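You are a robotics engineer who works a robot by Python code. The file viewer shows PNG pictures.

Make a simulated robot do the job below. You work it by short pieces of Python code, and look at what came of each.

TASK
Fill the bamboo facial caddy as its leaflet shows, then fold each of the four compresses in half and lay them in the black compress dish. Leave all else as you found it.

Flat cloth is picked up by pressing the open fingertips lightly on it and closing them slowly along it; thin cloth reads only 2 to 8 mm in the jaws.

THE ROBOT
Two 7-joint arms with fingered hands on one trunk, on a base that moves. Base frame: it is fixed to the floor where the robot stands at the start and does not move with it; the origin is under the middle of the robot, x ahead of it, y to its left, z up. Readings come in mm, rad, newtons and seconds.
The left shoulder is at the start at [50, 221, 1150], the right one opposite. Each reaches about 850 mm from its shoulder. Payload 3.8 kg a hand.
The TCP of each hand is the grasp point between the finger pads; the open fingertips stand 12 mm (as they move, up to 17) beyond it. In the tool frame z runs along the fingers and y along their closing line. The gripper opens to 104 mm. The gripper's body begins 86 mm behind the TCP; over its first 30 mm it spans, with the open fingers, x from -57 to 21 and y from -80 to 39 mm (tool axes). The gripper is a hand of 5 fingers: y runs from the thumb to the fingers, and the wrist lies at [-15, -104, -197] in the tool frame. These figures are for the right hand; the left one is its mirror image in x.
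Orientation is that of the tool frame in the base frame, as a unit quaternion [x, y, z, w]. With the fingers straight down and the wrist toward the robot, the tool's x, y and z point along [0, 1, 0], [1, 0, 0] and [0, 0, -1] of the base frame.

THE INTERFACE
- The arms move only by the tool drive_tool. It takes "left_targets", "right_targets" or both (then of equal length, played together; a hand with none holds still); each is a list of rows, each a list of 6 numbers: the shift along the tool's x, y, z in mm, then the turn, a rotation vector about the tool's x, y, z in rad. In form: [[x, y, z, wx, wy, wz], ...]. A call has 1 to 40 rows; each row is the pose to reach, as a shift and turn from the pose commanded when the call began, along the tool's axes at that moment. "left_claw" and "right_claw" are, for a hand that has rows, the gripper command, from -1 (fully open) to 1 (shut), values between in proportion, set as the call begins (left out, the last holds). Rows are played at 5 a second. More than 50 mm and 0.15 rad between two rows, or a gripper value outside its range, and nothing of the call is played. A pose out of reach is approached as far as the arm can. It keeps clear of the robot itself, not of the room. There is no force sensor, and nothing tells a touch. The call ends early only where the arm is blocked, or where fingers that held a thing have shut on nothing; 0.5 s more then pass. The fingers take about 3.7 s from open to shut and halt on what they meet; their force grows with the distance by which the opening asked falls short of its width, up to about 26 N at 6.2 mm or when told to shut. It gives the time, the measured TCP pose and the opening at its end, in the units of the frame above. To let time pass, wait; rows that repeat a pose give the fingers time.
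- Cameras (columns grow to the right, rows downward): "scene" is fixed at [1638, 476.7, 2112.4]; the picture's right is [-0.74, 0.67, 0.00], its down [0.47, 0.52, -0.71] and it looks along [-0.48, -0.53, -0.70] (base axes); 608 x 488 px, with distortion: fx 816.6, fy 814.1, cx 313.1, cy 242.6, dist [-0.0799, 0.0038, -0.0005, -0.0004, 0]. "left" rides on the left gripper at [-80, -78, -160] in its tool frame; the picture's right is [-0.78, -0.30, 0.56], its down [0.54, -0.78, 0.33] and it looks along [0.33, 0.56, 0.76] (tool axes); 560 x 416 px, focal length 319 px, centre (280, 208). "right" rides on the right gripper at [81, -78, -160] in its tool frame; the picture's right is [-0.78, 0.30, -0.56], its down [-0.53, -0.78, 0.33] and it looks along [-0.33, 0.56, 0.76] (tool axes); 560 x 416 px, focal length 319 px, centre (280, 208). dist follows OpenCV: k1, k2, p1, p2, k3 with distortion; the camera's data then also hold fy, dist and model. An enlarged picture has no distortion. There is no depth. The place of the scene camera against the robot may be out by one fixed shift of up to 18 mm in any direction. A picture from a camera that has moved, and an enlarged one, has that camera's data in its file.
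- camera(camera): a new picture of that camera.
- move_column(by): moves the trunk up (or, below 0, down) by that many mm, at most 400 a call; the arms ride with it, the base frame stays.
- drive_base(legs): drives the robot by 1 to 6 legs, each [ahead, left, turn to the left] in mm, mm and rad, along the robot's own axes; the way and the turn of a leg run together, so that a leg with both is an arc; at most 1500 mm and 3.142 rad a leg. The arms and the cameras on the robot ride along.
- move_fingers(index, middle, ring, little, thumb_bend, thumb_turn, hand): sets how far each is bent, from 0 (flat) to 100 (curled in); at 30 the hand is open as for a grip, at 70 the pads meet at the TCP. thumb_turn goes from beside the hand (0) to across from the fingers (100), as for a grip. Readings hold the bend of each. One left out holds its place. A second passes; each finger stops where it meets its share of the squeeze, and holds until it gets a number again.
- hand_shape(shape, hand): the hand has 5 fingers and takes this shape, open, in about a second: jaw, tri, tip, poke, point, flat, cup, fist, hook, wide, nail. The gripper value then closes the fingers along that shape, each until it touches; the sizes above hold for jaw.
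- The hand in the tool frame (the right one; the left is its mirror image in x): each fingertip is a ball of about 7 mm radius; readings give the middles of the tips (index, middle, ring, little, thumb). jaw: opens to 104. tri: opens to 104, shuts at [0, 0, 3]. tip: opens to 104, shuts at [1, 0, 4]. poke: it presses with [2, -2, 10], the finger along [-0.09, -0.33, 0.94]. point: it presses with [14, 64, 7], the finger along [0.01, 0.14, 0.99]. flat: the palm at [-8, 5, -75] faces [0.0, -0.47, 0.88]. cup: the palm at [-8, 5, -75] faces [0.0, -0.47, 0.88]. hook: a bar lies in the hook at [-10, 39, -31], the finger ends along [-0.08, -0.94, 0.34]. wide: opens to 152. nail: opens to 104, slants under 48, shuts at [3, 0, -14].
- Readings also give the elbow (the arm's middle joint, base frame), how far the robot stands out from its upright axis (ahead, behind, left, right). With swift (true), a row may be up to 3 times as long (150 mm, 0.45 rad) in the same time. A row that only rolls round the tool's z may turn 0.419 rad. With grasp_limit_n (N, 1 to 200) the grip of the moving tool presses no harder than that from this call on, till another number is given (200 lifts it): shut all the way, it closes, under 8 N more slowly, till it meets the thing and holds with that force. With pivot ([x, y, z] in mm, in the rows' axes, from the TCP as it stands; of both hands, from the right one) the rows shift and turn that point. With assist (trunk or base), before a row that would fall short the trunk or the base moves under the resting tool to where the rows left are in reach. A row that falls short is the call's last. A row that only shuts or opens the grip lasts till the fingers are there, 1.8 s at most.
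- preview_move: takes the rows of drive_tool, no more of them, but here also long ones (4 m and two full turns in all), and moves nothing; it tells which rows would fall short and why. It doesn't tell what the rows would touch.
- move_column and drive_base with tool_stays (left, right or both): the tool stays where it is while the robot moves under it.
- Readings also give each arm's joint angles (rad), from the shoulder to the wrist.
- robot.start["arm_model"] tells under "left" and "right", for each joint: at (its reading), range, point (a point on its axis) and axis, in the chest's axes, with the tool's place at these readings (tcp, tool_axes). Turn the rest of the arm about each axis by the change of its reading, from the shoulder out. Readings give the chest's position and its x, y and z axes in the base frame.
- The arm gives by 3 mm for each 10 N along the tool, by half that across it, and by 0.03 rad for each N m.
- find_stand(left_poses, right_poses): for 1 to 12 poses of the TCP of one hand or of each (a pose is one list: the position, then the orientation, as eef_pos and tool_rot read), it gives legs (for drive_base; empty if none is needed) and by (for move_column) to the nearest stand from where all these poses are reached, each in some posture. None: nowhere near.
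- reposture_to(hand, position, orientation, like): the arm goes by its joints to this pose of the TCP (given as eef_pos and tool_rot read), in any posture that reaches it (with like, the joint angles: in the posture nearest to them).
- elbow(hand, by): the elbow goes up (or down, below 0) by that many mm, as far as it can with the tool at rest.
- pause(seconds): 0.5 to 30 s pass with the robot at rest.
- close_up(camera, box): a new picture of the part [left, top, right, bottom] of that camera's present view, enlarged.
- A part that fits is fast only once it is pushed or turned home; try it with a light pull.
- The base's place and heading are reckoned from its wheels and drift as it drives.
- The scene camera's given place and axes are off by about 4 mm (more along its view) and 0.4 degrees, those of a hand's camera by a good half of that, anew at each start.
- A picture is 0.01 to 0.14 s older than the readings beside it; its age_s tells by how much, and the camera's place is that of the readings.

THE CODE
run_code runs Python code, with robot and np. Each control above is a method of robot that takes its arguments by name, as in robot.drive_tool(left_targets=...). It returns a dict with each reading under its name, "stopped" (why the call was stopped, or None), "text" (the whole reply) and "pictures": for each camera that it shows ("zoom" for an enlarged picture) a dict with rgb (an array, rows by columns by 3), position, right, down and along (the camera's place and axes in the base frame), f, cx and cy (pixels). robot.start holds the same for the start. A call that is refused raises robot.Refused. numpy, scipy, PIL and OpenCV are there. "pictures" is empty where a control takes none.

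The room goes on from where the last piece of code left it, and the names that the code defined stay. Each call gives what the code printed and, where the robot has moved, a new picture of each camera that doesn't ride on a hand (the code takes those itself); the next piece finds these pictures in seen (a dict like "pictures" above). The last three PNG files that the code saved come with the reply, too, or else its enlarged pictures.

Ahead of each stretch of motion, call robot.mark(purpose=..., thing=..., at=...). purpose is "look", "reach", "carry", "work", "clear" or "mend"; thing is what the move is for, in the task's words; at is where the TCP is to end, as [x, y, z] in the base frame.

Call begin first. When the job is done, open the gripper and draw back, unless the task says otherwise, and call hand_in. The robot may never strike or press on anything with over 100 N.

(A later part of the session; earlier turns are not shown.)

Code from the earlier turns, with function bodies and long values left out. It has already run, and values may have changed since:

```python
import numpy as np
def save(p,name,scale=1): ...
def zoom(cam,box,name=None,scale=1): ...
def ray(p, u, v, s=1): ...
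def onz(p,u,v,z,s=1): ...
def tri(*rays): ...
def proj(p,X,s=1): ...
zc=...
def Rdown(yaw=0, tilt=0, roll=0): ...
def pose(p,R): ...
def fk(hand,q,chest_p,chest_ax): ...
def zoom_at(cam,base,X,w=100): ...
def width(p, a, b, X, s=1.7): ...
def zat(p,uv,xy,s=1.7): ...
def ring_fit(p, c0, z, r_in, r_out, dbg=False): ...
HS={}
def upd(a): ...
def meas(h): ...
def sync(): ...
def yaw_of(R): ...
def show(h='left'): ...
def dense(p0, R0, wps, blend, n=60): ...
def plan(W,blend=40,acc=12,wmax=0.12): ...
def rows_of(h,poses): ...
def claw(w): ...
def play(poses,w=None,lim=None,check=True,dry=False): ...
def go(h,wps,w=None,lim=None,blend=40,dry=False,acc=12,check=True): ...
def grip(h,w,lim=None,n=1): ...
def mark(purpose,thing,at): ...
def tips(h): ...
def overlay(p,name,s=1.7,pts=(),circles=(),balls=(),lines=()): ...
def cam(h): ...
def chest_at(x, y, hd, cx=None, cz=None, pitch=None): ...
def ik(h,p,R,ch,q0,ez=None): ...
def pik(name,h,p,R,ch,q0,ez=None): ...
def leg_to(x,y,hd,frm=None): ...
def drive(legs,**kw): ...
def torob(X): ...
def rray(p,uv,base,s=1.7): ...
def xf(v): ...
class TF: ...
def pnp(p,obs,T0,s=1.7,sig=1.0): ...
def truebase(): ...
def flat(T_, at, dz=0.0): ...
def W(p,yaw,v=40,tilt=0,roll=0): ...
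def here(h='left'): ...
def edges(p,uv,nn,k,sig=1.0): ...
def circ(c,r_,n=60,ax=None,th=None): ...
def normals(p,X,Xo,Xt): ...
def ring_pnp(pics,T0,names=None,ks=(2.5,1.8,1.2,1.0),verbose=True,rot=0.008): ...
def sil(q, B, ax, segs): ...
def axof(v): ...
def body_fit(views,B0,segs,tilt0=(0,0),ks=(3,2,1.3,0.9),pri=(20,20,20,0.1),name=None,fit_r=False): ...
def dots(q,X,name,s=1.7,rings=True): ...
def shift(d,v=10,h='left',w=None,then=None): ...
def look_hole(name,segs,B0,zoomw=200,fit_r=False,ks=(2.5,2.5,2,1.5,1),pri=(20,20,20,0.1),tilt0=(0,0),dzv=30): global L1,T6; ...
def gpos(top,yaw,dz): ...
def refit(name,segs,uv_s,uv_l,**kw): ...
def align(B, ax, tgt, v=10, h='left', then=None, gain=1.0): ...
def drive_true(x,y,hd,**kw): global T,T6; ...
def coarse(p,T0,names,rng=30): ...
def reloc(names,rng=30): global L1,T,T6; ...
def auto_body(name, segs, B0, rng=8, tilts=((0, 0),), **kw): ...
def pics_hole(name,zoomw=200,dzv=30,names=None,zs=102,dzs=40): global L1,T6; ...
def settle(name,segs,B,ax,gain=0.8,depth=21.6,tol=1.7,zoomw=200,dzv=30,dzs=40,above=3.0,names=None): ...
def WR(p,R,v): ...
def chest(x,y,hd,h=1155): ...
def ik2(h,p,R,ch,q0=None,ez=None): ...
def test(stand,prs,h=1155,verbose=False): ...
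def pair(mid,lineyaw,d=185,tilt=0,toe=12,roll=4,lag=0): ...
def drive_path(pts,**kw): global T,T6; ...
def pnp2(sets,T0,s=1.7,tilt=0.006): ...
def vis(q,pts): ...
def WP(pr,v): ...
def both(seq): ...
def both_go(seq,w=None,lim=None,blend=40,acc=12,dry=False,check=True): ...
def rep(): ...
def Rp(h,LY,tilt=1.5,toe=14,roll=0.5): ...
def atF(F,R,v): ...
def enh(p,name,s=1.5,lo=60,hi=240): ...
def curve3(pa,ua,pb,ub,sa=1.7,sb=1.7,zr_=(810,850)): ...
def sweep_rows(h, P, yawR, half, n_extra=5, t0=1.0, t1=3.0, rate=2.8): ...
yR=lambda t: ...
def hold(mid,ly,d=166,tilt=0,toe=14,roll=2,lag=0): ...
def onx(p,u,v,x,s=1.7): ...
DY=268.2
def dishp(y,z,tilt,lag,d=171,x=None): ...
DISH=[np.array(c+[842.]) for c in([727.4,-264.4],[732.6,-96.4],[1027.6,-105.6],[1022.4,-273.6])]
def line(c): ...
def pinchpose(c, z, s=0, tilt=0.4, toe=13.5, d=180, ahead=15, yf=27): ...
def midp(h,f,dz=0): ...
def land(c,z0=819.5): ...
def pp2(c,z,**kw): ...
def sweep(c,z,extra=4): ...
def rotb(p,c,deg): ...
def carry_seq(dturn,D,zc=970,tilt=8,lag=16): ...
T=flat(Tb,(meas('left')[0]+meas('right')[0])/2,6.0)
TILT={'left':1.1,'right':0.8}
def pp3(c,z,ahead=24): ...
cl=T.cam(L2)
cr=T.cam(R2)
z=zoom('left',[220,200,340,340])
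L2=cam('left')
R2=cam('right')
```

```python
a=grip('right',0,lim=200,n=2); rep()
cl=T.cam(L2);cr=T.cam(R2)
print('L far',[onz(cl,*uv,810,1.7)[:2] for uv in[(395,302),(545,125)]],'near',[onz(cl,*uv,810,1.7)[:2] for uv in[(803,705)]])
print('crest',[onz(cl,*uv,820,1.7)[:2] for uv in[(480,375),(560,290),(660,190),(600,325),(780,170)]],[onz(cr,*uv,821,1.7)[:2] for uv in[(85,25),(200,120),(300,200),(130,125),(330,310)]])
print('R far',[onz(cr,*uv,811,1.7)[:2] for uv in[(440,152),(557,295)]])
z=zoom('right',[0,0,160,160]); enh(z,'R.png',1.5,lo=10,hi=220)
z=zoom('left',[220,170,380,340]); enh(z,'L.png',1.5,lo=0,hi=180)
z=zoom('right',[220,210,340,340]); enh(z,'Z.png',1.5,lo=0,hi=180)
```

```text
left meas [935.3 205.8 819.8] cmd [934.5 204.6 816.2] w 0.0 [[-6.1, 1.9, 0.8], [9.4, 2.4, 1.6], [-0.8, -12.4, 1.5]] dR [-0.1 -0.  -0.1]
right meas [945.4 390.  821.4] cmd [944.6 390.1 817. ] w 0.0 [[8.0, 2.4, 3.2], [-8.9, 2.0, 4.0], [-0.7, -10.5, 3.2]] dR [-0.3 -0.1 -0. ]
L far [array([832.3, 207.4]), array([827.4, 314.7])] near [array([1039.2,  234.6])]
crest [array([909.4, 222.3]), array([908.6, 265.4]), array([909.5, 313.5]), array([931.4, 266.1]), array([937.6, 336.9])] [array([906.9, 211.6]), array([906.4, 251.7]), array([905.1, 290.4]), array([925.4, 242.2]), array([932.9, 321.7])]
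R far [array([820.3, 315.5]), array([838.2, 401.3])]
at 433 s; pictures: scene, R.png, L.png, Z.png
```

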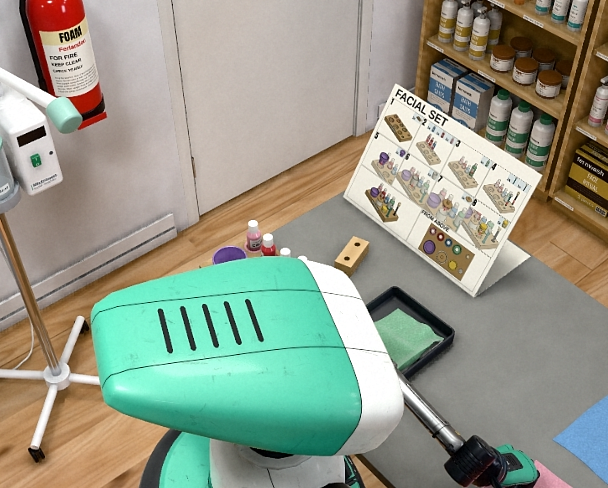

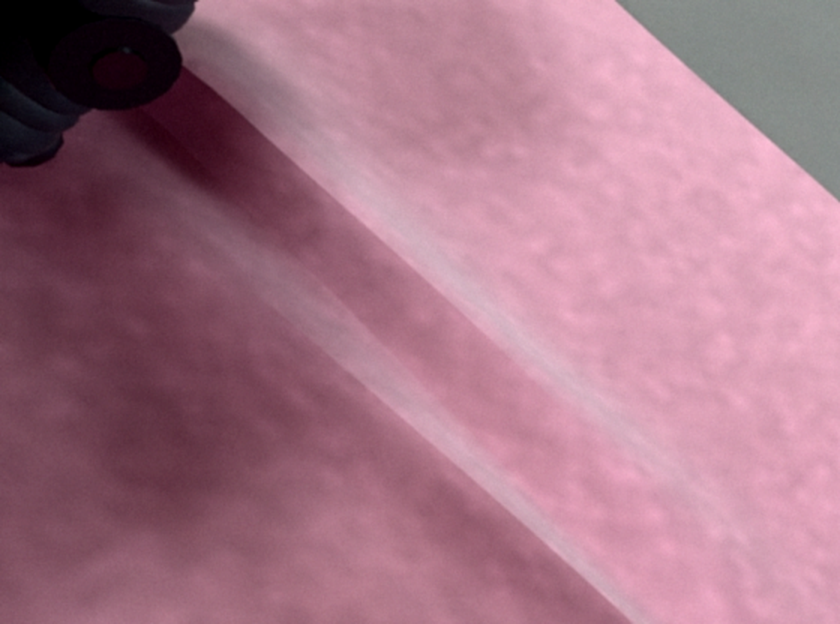

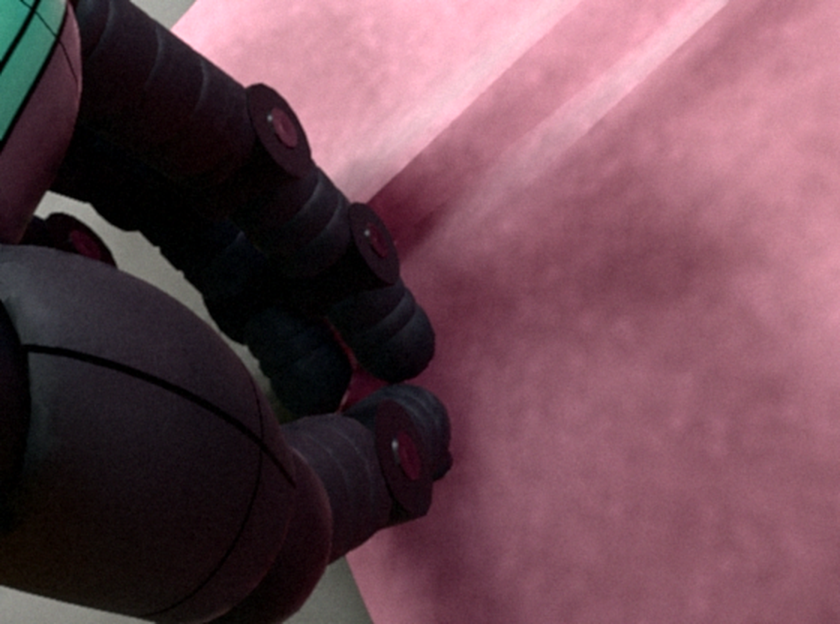

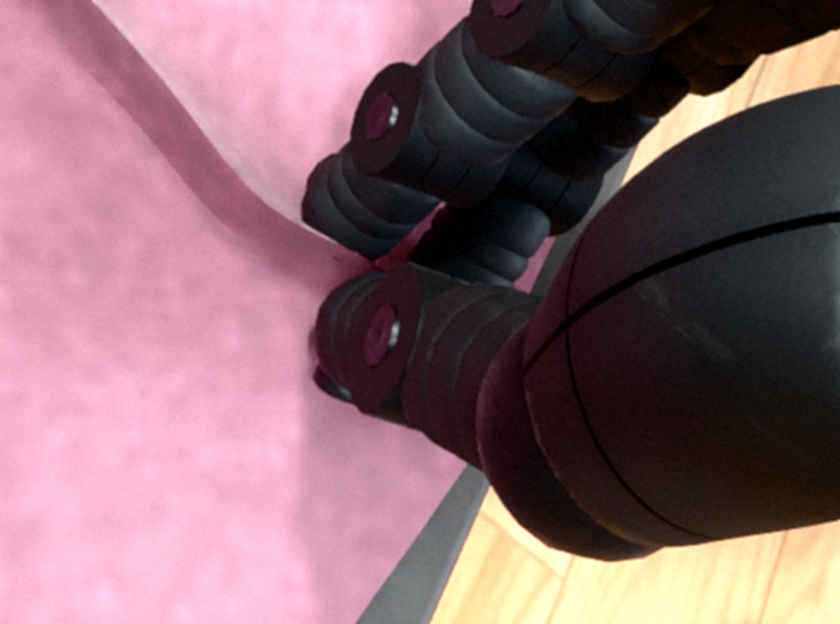

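```python
pl,Rc=here('left'); ly=line('pink')[1]
Rl=Rdown(ly-10.5,0.75,0); ft=np.array([2,37,4.2]); p=np.array([910,212,0])-Rl@ft; p[2]=816.4; print(p)
mark('mend','pink compress',T.inv()(p))
go('left',[WR(pl+[0,0,14],Rc,8),WR(p+[0,0,22],Rl,8)],blend=5)
upd(robot.move_fingers(hand='left',index=47,middle=47,thumb_bend=65))
go('left',[WR(p+[0,0,9],Rl,8),WR(p,Rl,4)],blend=4); rep()
upd(robot.move_fingers(hand='left',index=62,middle=62)); rep()
L2=cam('left'); cl=T.cam(L2); save(L2,'Z.png',1.7)
z=zoom('right',[0,0,160,160]); enh(z,'R.png',1.5,lo=10,hi=220)
z=zoom('left',[220,170,380,340]); enh(z,'L.png',1.5,lo=0,hi=180)
```

```text
[946.4 204.6 816.4]
left meas [947.2 205.4 820.2] cmd [946.4 204.6 816.4] w 37.0 [[-5.9, 37.0, 4.0], [10.5, 36.7, 3.7], [-1.1, -15.2, 3.0]] dR [-0.1 -0.  -0.1]
right meas [945.4 390.  821.4] cmd [944.6 390.1 817. ] w 0.0 [[8.0, 2.4, 3.2], [-8.9, 2.0, 4.0], [-0.7, -10.5, 3.2]] dR [-0.2 -0.2 -0. ]
left meas [944.  206.5 820.8] cmd [946.4 204.6 816.4] w 17.8 [[-6.5, 18.4, 4.0], [11.3, 23.8, 4.4], [-1.1, -15.2, 3.0]] dR [-0.9  0.1  0.1]
right meas [945.3 390.  821.4] cmd [944.6 390.1 817. ] w 0.0 [[8.0, 2.4, 3.2], [-8.9, 2.0, 4.0], [-0.7, -10.5, 3.2]] dR [-0.1 -0.1 -0. ]
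at 439 s; pictures: scene, Z.png, R.png, L.png
```

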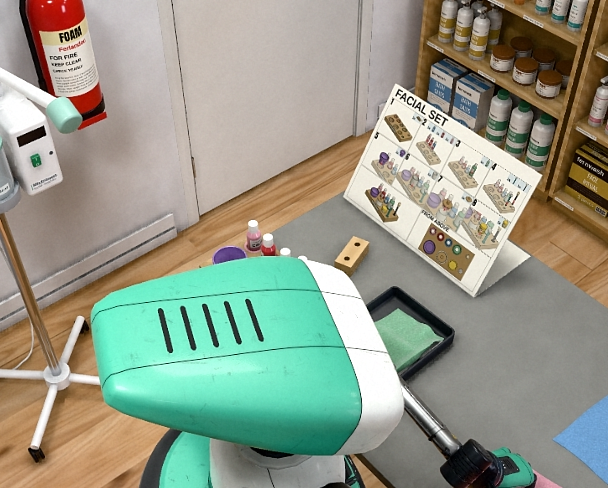

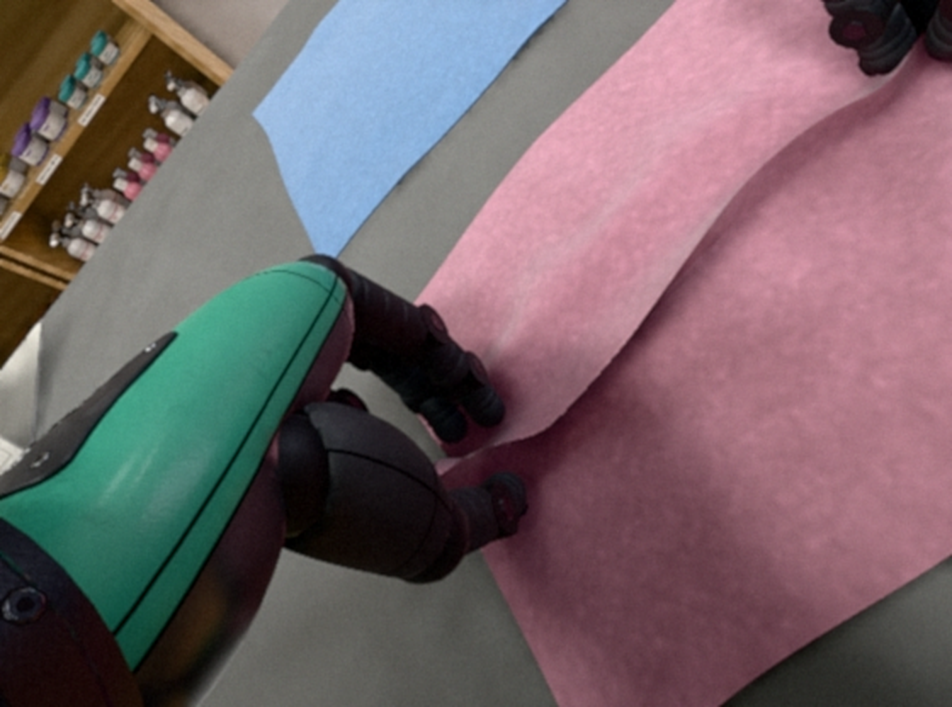

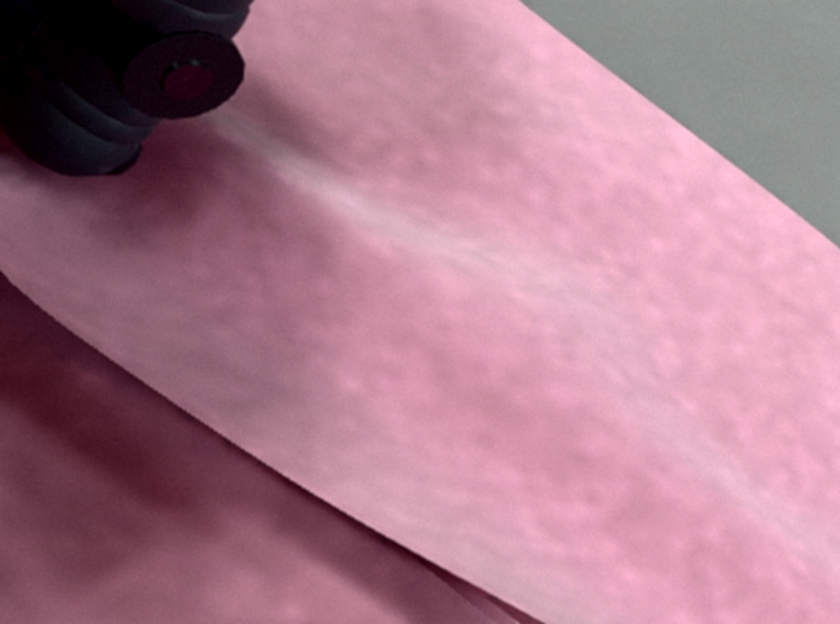

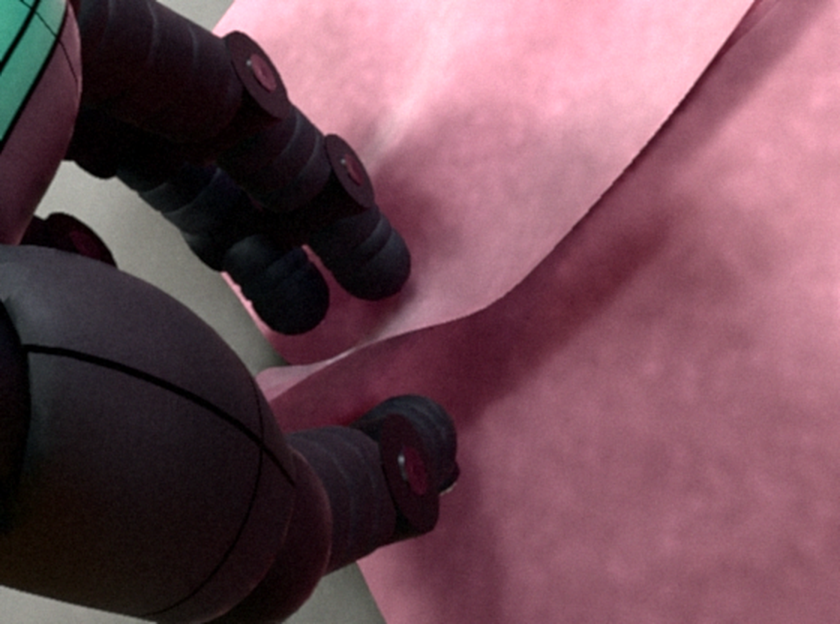

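```python
Rl2=Rdown(ly-10.5,1.5,0)
a=play({'left':[WR(p+[0,0,0.6],Rl2,5)[:2]]*4},w=0,lim=200,check=False); rep()
pl,Rc=here('left'); pr_,Rr=here('right')
mark('work','pink compress',T.inv()([945,390,965]))
a=both_go([{'left':WR(pl+[0,0,32],Rc,8),'right':WR(pr_+[0,0,32],Rr,8)}],check=False); rep()
L2=cam('left');R2=cam('right');save(L2,'L.png',1.7);save(R2,'R.png',1.7)
```

```text
left meas [945.8 206.1 820.9] cmd [946.4 204.6 817. ] w 7.7 [[-9.9, 7.1, 4.2], [8.8, 20.1, 4.2], [-0.8, -9.1, 2.9]] dR [-0.2 -0.2 -0.1]
right meas [945.3 390.  821.4] cmd [944.6 390.1 817. ] w 0.0 [[8.0, 2.4, 3.2], [-8.9, 2.0, 4.0], [-0.7, -10.5, 3.2]] dR [-0.3 -0.1 -0. ]
left meas [946.4 205.5 849.4] cmd [946.4 204.6 849. ] w 2.6 [[-8.5, 8.4, 5.0], [9.7, 10.9, 1.0], [2.0, -1.8, 0.8]] dR [-0.  -0.  -0.1]
right meas [944.9 390.4 849.5] cmd [944.6 390.1 849. ] w 0.0 [[8.0, 2.4, 3.2], [-8.9, 2.0, 4.0], [-0.7, -10.5, 3.2]] dR [-0.  -0.1  0.1]
at 442 s; pictures: scene, L.png, R.png
```

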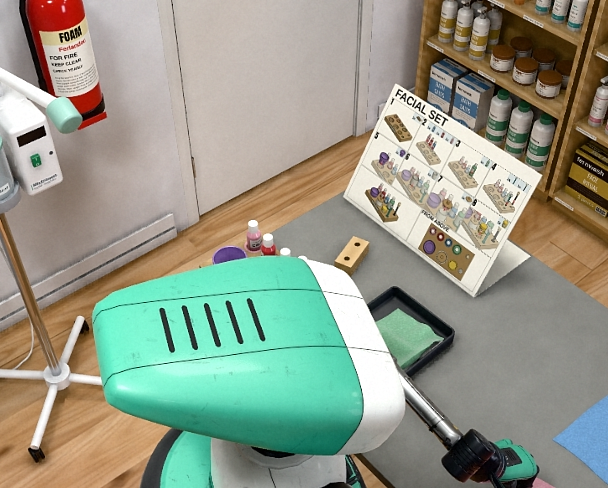

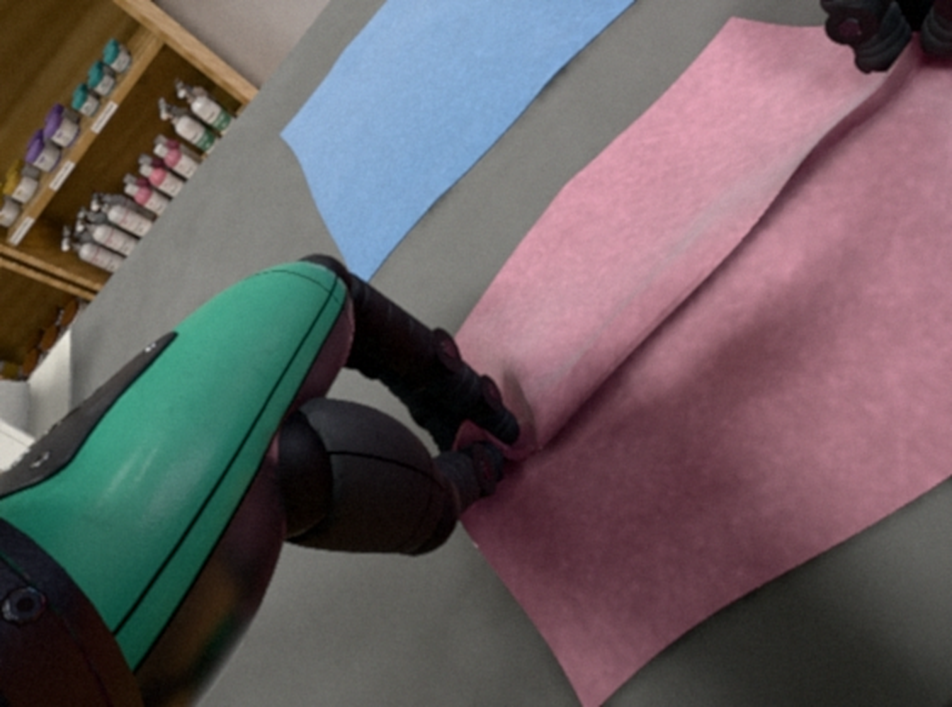

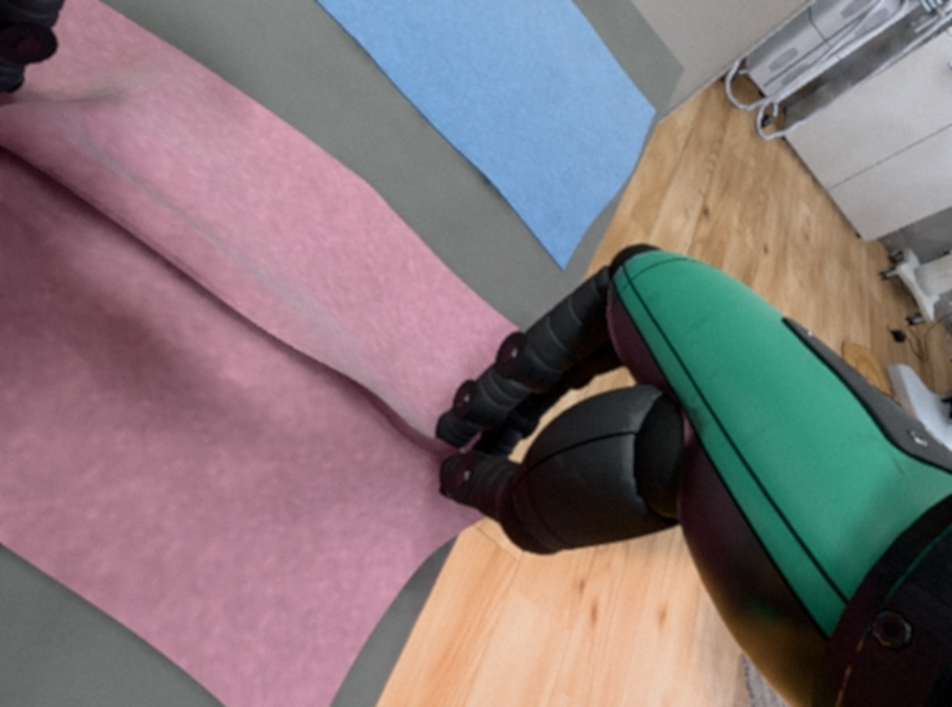

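```python
OFF={'left':np.array([0,4,0.]),'right':np.array([0,-4,0.])}
def carry_seq(stand,D,zc=972,tilt=8,lag=16,ystart=-205):
    pp={h:here(h)[0]+here(h)[1]@OFF[h] for h in OFF}; m0=(pp['left']+pp['right'])/2; d=pp['right']-pp['left']; ly0=180-np.degrees(np.arctan2(d[0],d[1]))
    tb=truebase(); dturn=(stand[2]-tb[2]+180)%360-180
    m1=rotb([877,ystart,zc],stand,-dturn)+np.array([tb[0]-stand[0],tb[1]-stand[1],0]); ly1=DY-dturn
    seq=[WP(hold([m0[0],m0[1],900],ly0,d=D,toe=11.5,roll=1),16)]
    for f,z_ in((0.08,950),(0.35,zc),(0.7,zc),(1,zc)):
        m=m0+(m1-m0)*f; m[2]=z_
        seq.append(WP(hold(m,ly0+(ly1-ly0)*f,d=D,tilt=tilt*f,lag=lag*f,toe=12.5),24))
    print(m0,ly0,np.linalg.norm(d),m1,ly1,dturn); return seq,tb[2]+dturn
stand=(1338,98,218); D=185
seq,hd=carry_seq(stand,D)
a=both_go(seq,blend=25); rep(); show('left'); show('right')
L2=cam('left');R2=cam('right');save(L2,'L.png',1.7);save(R2,'R.png',1.7)
```

```text
[945.6 298.1 849. ] 178.10489639308534 185.05037874040835 [850.3 288.6 972. ] 212.1 56.099999999999994
left meas [902.7 211.4 971.6] cmd [903.4 210.5 971.5] w 2.4 [[-8.5, 8.4, 5.0], [10.6, 9.0, 0.9], [1.9, 0.2, 1.2]] dR [-0.1  0.1  0.3]
right meas [798.7 365.2 972.6] cmd [797.7 365.1 972.6] w 0.0 [[8.0, 2.4, 3.2], [-8.9, 2.0, 4.0], [-0.7, -10.5, 3.2]] dR [ 0.1  0.2 -0.1]
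left t 445.6 p [908.9 211.7 965.6] yaw -166.4 z-axis [-0.112, -0.062, -0.992] w 2.4 elbow [1074.2, -90.8, 1116.1] q [1.086, 0.33, -1.356, 1.829, 0.314, -1.841, 1.593] stopped None
right t 445.6 p [778.5 343.9 966.6] yaw -140.7 z-axis [-0.076, -0.123, -0.99] w 0.0 elbow [1179.2, 536.0, 1113.0] q [0.976, 0.52, -0.82, 1.265, 1.243, -1.005, -0.386] stopped None
at 447 s; pictures: scene, L.png, R.png
```

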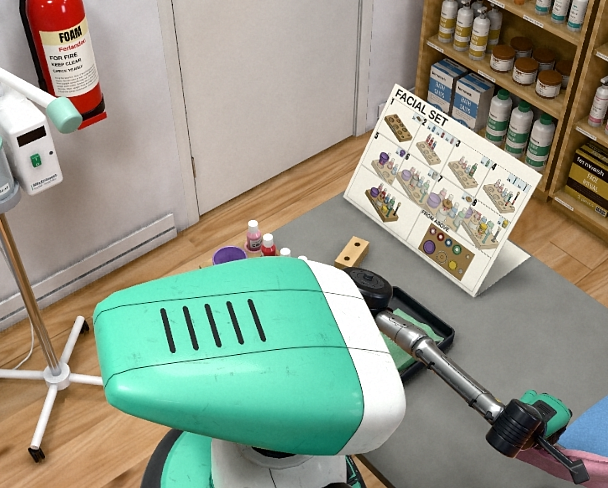

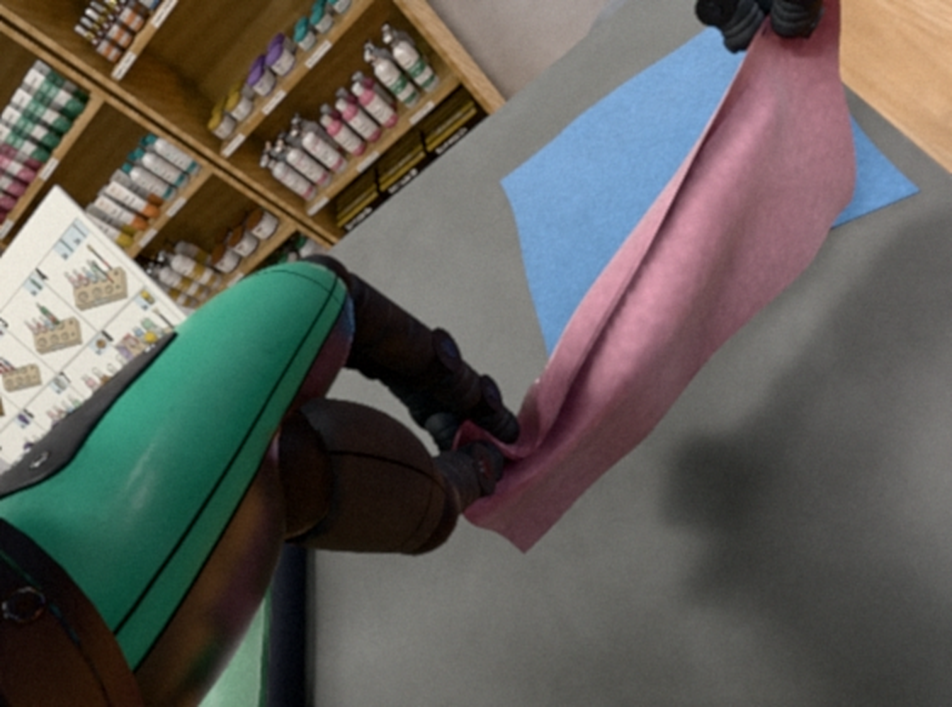

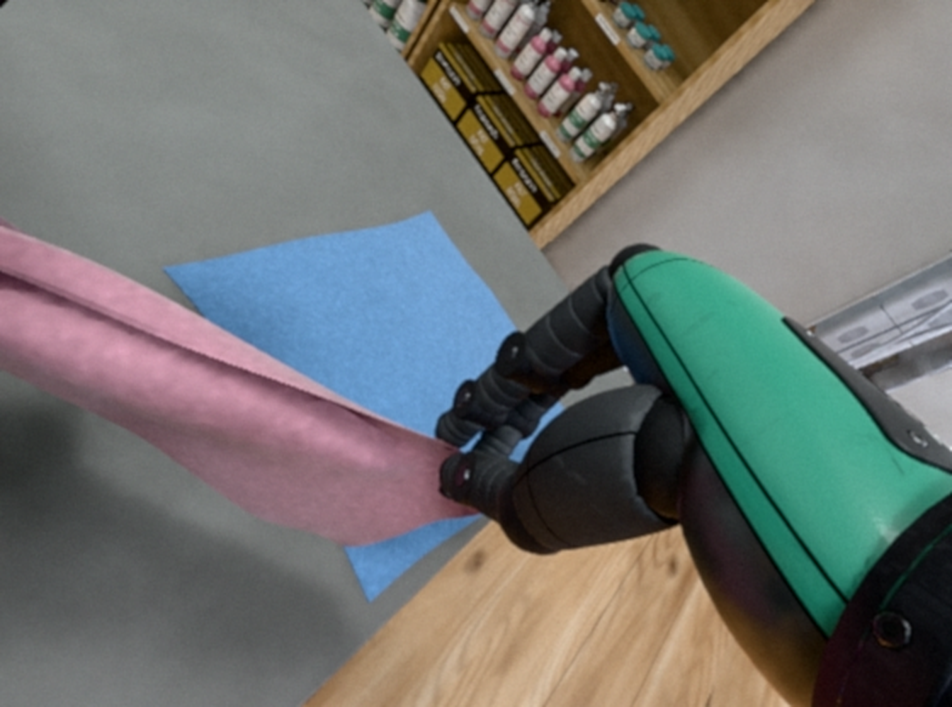

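```python
mark('carry','pink compress',T.inv()([785,-135,850]))
a=drive_path([(stand[0],stand[1],hd)]); rep()
R2=cam('right');L2=cam('left')
overlay(T.cam(L2),'L.png',lines=[DISH+DISH[:1]]); overlay(T.cam(R2),'R.png',lines=[DISH+DISH[:1]])
```

```text
[[17.29, -27.34, 0.98]]
base [1353.7, 176.4, -2.304] stands [680.0, 370.0, 350.0, 430.0] chest [1366.1, 192.0, 1256.0] stopped None
true base guess [np.float64(1338.0), np.float64(98.0), np.float64(-142.0)]
left meas [ 971.4 -197.9  971.8] cmd [ 971.4 -197.9  971.8] w 1.6 [[-9.0, 7.8, 5.2], [8.9, 10.0, 1.0], [1.8, 0.8, -0.3]] dR [0. 0. 0.]
right meas [ 785.3 -197.2  973.1] cmd [ 785.3 -197.2  973.1] w 0.0 [[8.0, 2.4, 3.2], [-8.9, 2.0, 4.0], [0.0, -11.1, 3.2]] dR [0. 0. 0.]
at 451 s; pictures: scene, L.png, R.png
```

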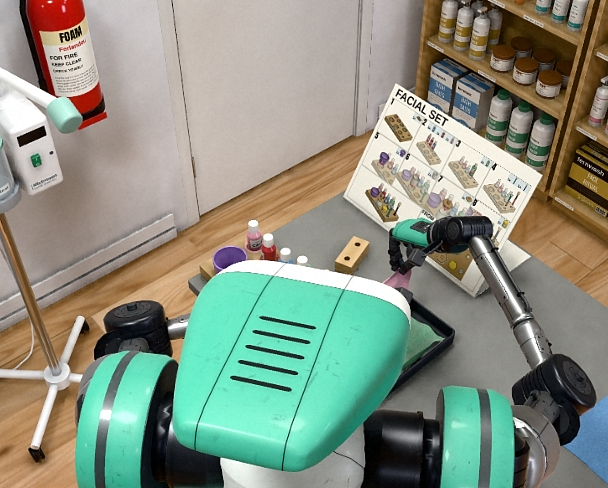

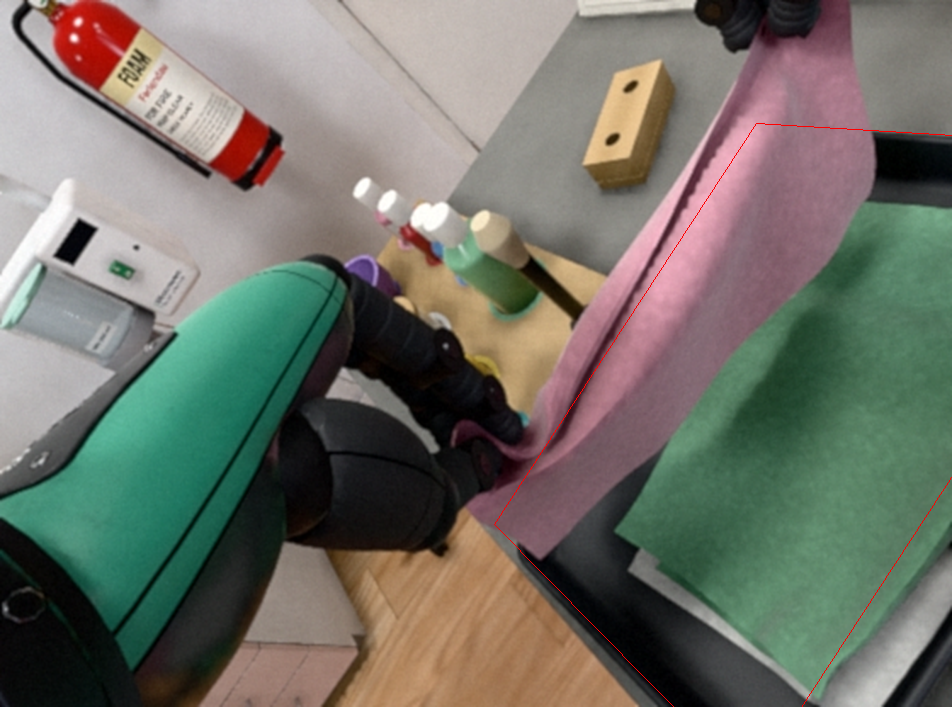

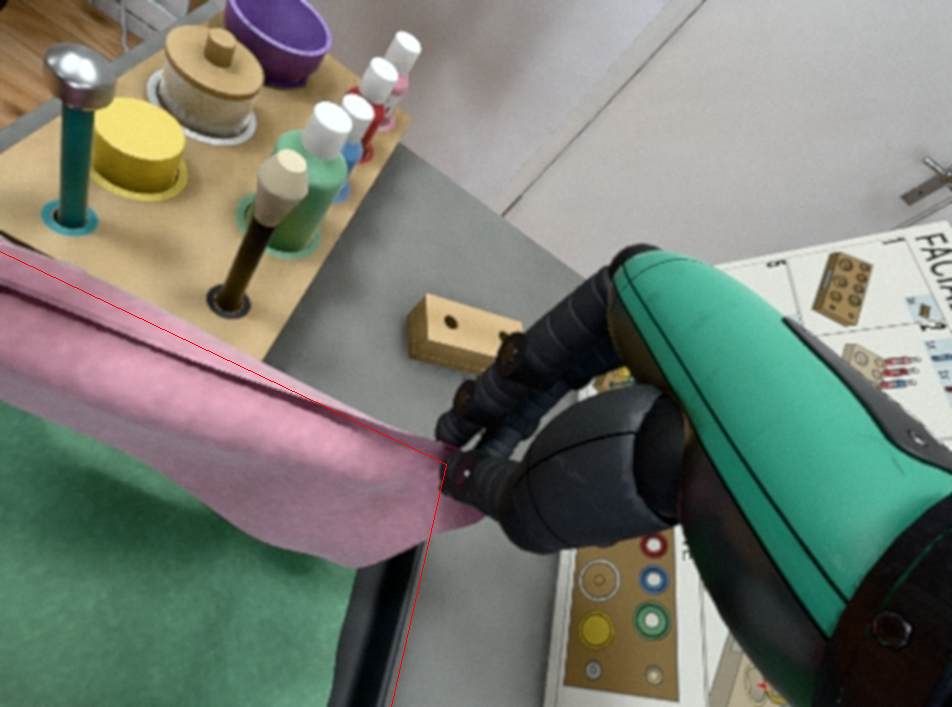

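```python
print(HS)
cl=T.cam(L2);cr=T.cam(R2)
zc=list(HS.values())[0][0][2] if isinstance(HS,dict) and hasattr(list(HS.values())[0][0],'__len__') else list(HS.values())[0][2]
print(zc,[onz(cr,*uv,zc,1.7) for uv in[(70,217),(229,301),(138,173)]])
print('L',[onz(cl,*uv,821,1.7)[:2] for uv in[(615,531),(628,569),(820,700)]],'rim',[onz(cl,*uv,842,1.7)[:2] for uv in[(877,132),(950,137),(517,560),(645,705),(950,617),(890,705)]])
print('R rim',[onz(cr,*uv,842,1.7)[:2] for uv in[(422,547),(384,705)]])
```

```text
{'pink': {'c': array([ 878. , -556.2,  843. ]), 'di': 34.0, 'do': np.float64(44.31028106531858)}, 'red': {'c': array([ 880.1, -501.1,  843. ]), 'di': 34.3, 'do': np.float64(44.130708723558655)}, 'blue': {'c': array([ 882.2, -446.1,  843. ]), 'di': 34.2, 'do': np.float64(44.16619513915758)}, 'purple': {'c': array([ 961.6, -533.8,  843. ]), 'di': 53.9, 'do': np.float64(64.08847861235687)}, 'white': {'c': array([ 967. , -443.8,  843. ]), 'di': 55.4, 'do': np.float64(66.16626467609072)}, 'green': {'c': array([ 887.5, -386.2,  843. ]), 'di': 43.7, 'do': np.float64(54.01593497069529)}, 'yellow': {'c': array([ 969.9, -368.9,  843. ]), 'di': 43.9, 'do': np.float64(54.10551889419877)}, 'teal': {'c': array([ 972., -314.,  843.]), 'di': 14.4, 'do': np.float64(24.164746180179463)}, 'black': {'c': array([ 887.3, -314.2,  843. ]), 'di': 14.3, 'do': np.float64(24.19450869742974)}}
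Traceback (most recent call last):
  File "code181", line 3, in <module>
    zc=list(HS.values())[0][0][2] if isinstance(HS,dict) and hasattr(list(HS.values())[0][0],'__len__') else list(HS.values())[0][2]
                                                                     ~~~~~~~~~~~~~~~~~~~~^^^
KeyError: 0
at 451 s; pictures: none, as the robot has not moved
```

```python
print([onz(cr,*uv,843,1.7) for uv in[(70,217),(229,301),(138,173)]])
print('L',[onz(cl,*uv,821,1.7)[:2] for uv in[(615,531),(628,569),(820,700)]],'rim',[onz(cl,*uv,842,1.7)[:2] for uv in[(877,132),(950,137),(517,560),(645,705),(950,617),(890,705)]])
print('R rim',[onz(cr,*uv,842,1.7)[:2] for uv in[(422,547),(384,705)]])
print('L toner ring',onz(cl,512,300,843,1.7))
```

```text
[array([ 971.6, -307.8,  843. ]), array([ 885.5, -304. ,  843. ]), array([ 962.9, -357.6,  843. ])]
L [array([ 983.1, -215.8]), array([ 995.3, -198.4]), array([ 987.7, -103.2])] rim [array([ 729.9, -197.4]), array([ 731.2, -165.5]), array([1028.3, -246.5]), array([1034.8, -151.1]), array([932.4, -82. ]), array([970.7, -83.7])]
R rim [array([ 732.8, -210. ]), array([ 735.6, -132.7])]
L toner ring [ 889.2 -366.8  843. ]
at 451 s; pictures: none, as the robot has not moved
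```

```python
lay=[WP(hold([877,-228,958],DY,d=D,tilt=9,lag=16,toe=12.5),14),WP(hold([880,-126,857],DY,d=D,tilt=12,lag=16,toe=12.5),12),WP(hold([880,-118,850],DY,d=D,tilt=12,lag=16,toe=12.5),6)]
a=both_go(lay,blend=12); rep()
R2=cam('right');L2=cam('left'); save(L2,'L.png',1.7);save(R2,'R.png',1.7)
```

```text
left meas [ 973.7 -117.5  848.8] cmd [ 974.5 -117.5  849.3] w 1.6 [[-9.0, 7.8, 5.2], [8.9, 10.0, 1.0], [1.8, 0.8, -0.3]] dR [-0.  -0.1 -0. ]
right meas [ 787.4 -119.2  850.9] cmd [ 787.2 -119.   850.8] w 0.0 [[8.0, 2.4, 3.2], [-8.9, 2.0, 4.0], [0.0, -11.1, 3.2]] dR [ 0.  -0.   0.3]
at 455 s; pictures: scene, L.png, R.png
```

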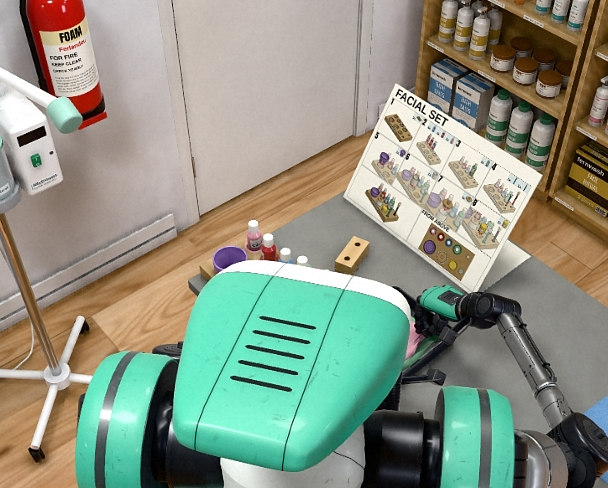

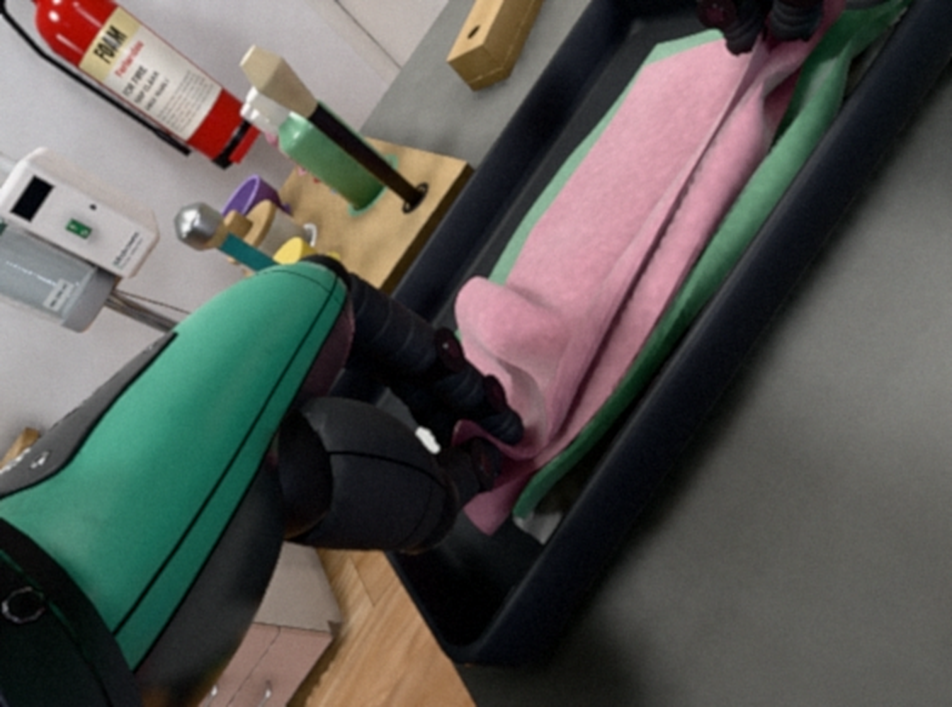

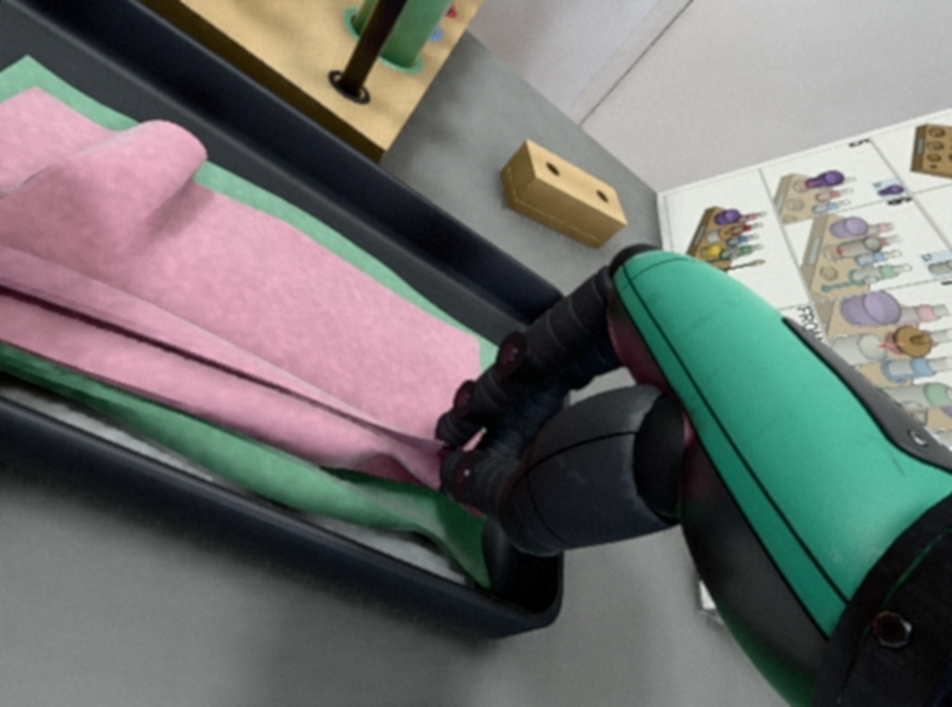

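```python
cl=T.cam(L2);cr=T.cam(R2)
print('R',[onz(cr,*uv,826,1.7)[:2] for uv in[(36,87),(105,128),(192,180),(300,235),(478,337),(28,55)]])
print('L',[onz(cl,*uv,826,1.7)[:2] for uv in[(645,65),(725,40),(505,285),(657,45)]])
print('wave top',tri(ray(cr,175,123,1.7),ray(cl,470,280,1.7)))
z=zoom('right',[0,20,200,230]); enh(z,'R.png',1.6,lo=0,hi=240)
z=zoom('left',[230,140,430,340]); enh(z,'L.png',1.6,lo=0,hi=240)
```

```text
R [array([ 973.7, -205.1]), array([ 949.5, -204. ]), array([ 915.9, -202.3]), array([ 870.7, -205.3]), array([ 775.9, -204. ]), array([ 984.2, -218.5])]
L [array([ 779.1, -191.5]), array([ 770.2, -152.5]), array([ 908.4, -190.3]), array([ 767.1, -192.1])]
wave top (array([ 920.1, -181.4,  856.9]), [5.3, 5.3])
at 455 s; pictures: R.png, L.png
```

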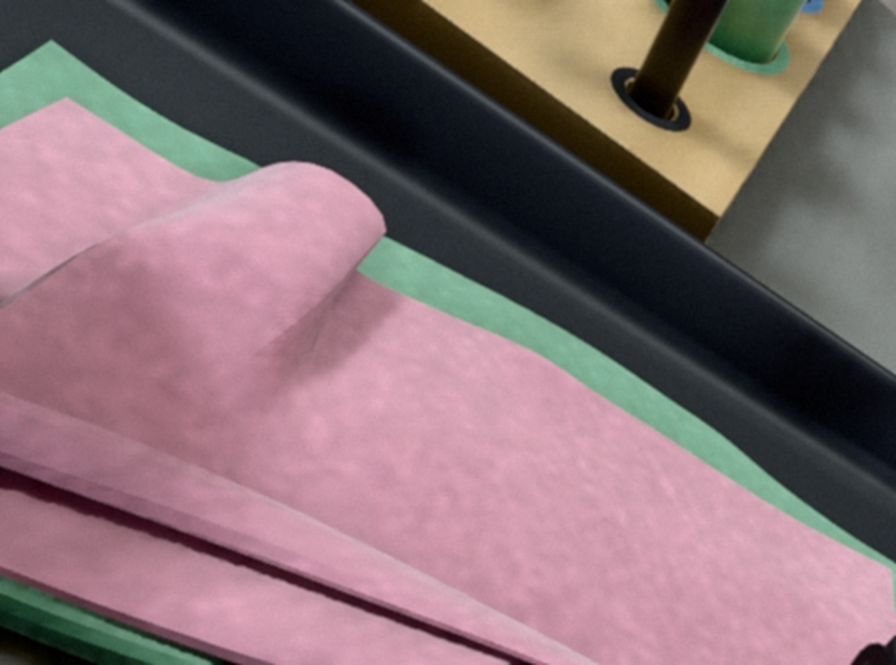

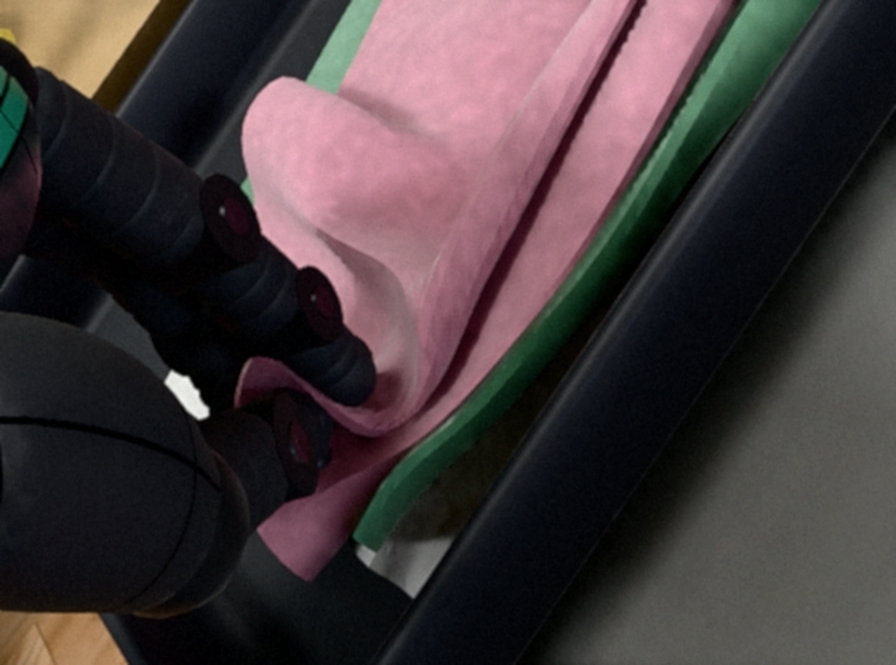

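```python
mark('work','pink compress',T.inv()([785,-122,852]))
seq=[WP(hold([880,-128,872],DY,d=D,tilt=3,lag=0,toe=6,roll=6),12)]
both_go(seq,dry=True)
a=both_go(seq); rep(); show('left')
R2=cam('right');L2=cam('left'); save(L2,'L.png',1.7);save(R2,'R.png',1.7)
```

```text
15 rows every row is in reach
left fingertips at the last pose, as now bent (base frame): [[1025.0, -116.0, 862.0], [1043.0, -118.0, 865.0], [1065.0, -99.0, 928.0], [1077.0, -97.0, 932.0], [1036.0, -109.0, 866.0]]
right fingertips at the last pose, as now bent (base frame): [[860.0, -144.0, 863.0], [844.0, -147.0, 862.0], [819.0, -144.0, 929.0], [807.0, -145.0, 932.0], [849.0, -133.0, 863.0]]
left meas [ 973.3 -126.3  872.5] cmd [ 973.  -126.9  871.8] w 1.6 [[-9.0, 7.8, 5.2], [8.9, 10.0, 1.0], [1.8, 0.8, -0.3]] dR [-0.2 -0.1 -0. ]
right meas [ 788.1 -130.2  872.2] cmd [ 787.8 -129.1  872.2] w 0.0 [[8.0, 2.4, 3.2], [-8.9, 2.0, 4.0], [0.0, -11.1, 3.2]] dR [-0.  -0.1  0.1]
left t 458.9 p [1033.4 -107.8  866.5] yaw -87.8 z-axis [-0.099, -0.06, -0.993] w 1.6 elbow [1358.1, -141.0, 1052.0] q [0.836, 0.082, -1.379, 1.564, 0.119, -1.915, 2.028] stopped None
at 459 s; pictures: scene, L.png, R.png
```

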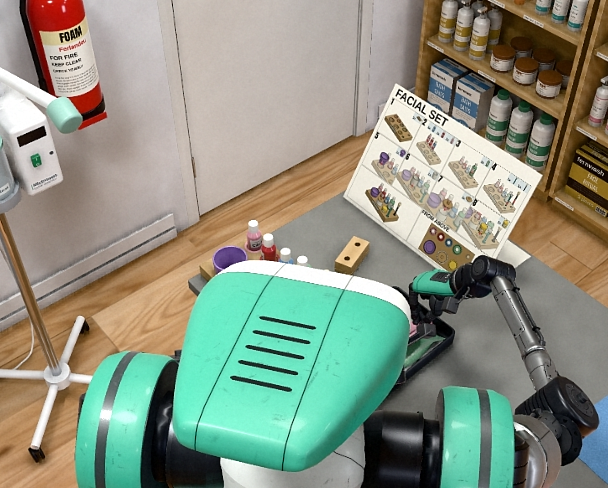

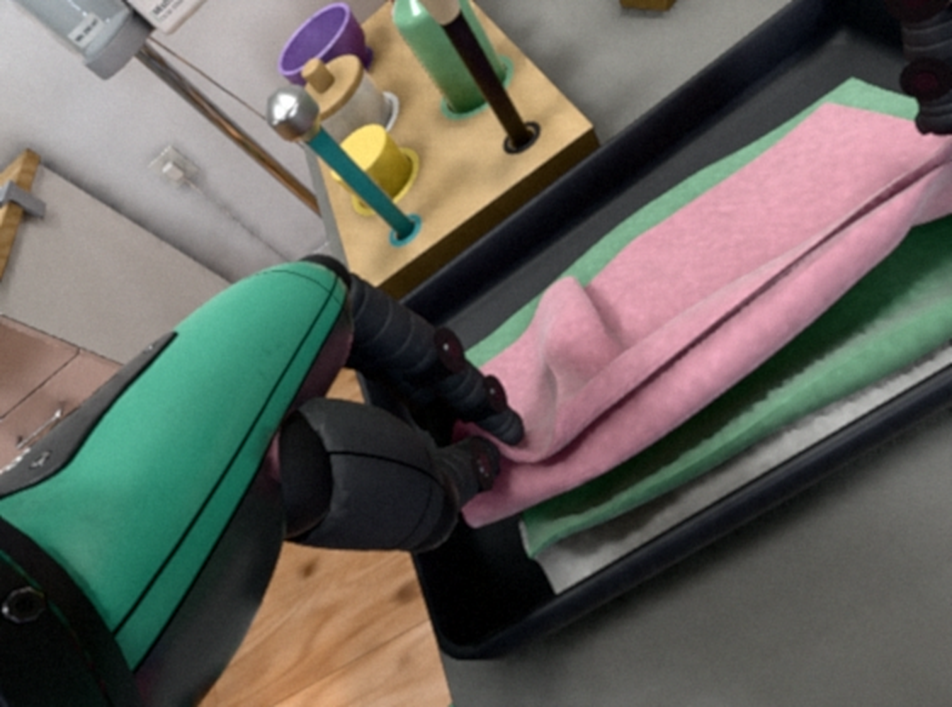

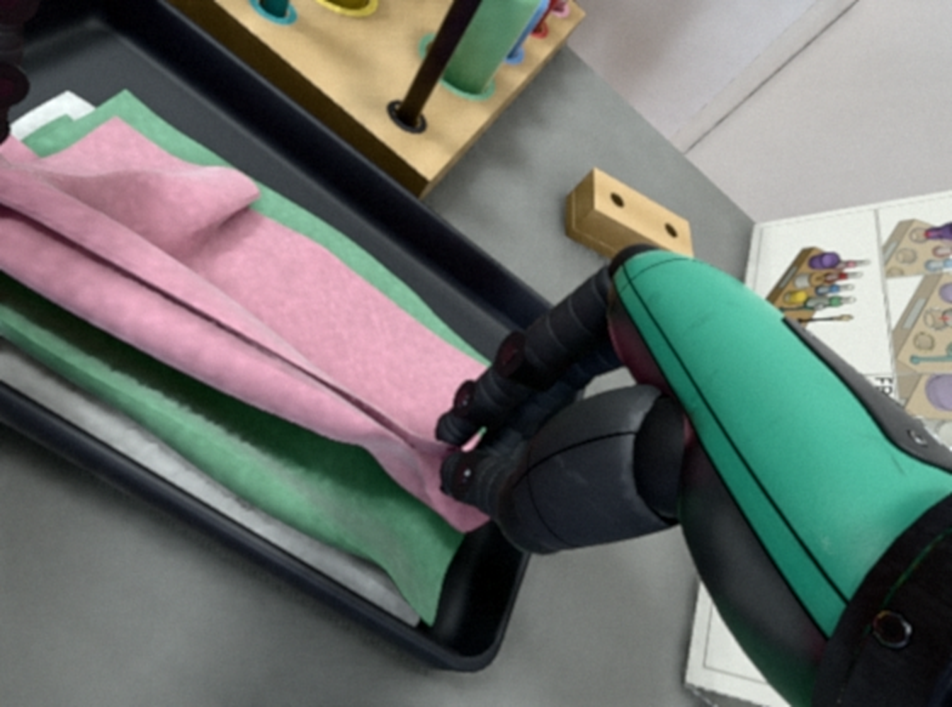

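```python
HP=dict(d=D,lag=2,toe=5,roll=6)
seq=[WP(hold([878,-180,925],DY,tilt=0,**HP),16),WP(hold([877,-222,962],DY,tilt=-3,**HP),16)]
both_go(seq,dry=True,blend=20)
a=both_go(seq,blend=20); rep(); show('left')
R2=cam('right');L2=cam('left'); save(L2,'L.png',1.7);save(R2,'R.png',1.7)
```

```text
10 rows every row is in reach
left fingertips at the last pose, as now bent (base frame): [[1038.0, -209.0, 952.0], [1056.0, -211.0, 954.0], [1079.0, -200.0, 1018.0], [1092.0, -198.0, 1022.0], [1049.0, -202.0, 956.0]]
right fingertips at the last pose, as now bent (base frame): [[873.0, -237.0, 953.0], [857.0, -239.0, 951.0], [833.0, -242.0, 1019.0], [821.0, -243.0, 1022.0], [863.0, -226.0, 954.0]]
left meas [ 971.  -221.2  962.8] cmd [ 970.1 -221.   962.2] w 1.6 [[-9.0, 7.8, 5.2], [8.9, 10.0, 1.0], [1.8, 0.8, -0.3]] dR [-0.   0.1  0.1]
right meas [ 785.  -224.3  962.1] cmd [ 784.6 -223.1  961.8] w 0.0 [[8.0, 2.4, 3.2], [-8.9, 2.0, 4.0], [0.0, -11.1, 3.2]] dR [-0.  -0.1  0. ]
left t 461.4 p [1047.6 -201.6  956.8] yaw -88.9 z-axis [-0.11, 0.049, -0.993] w 1.6 elbow [1390.9, -199.8, 1087.9] q [0.955, 0.293, -1.134, 1.726, 0.33, -1.92, 1.803] stopped None
at 462 s; pictures: scene, L.png, R.png
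```

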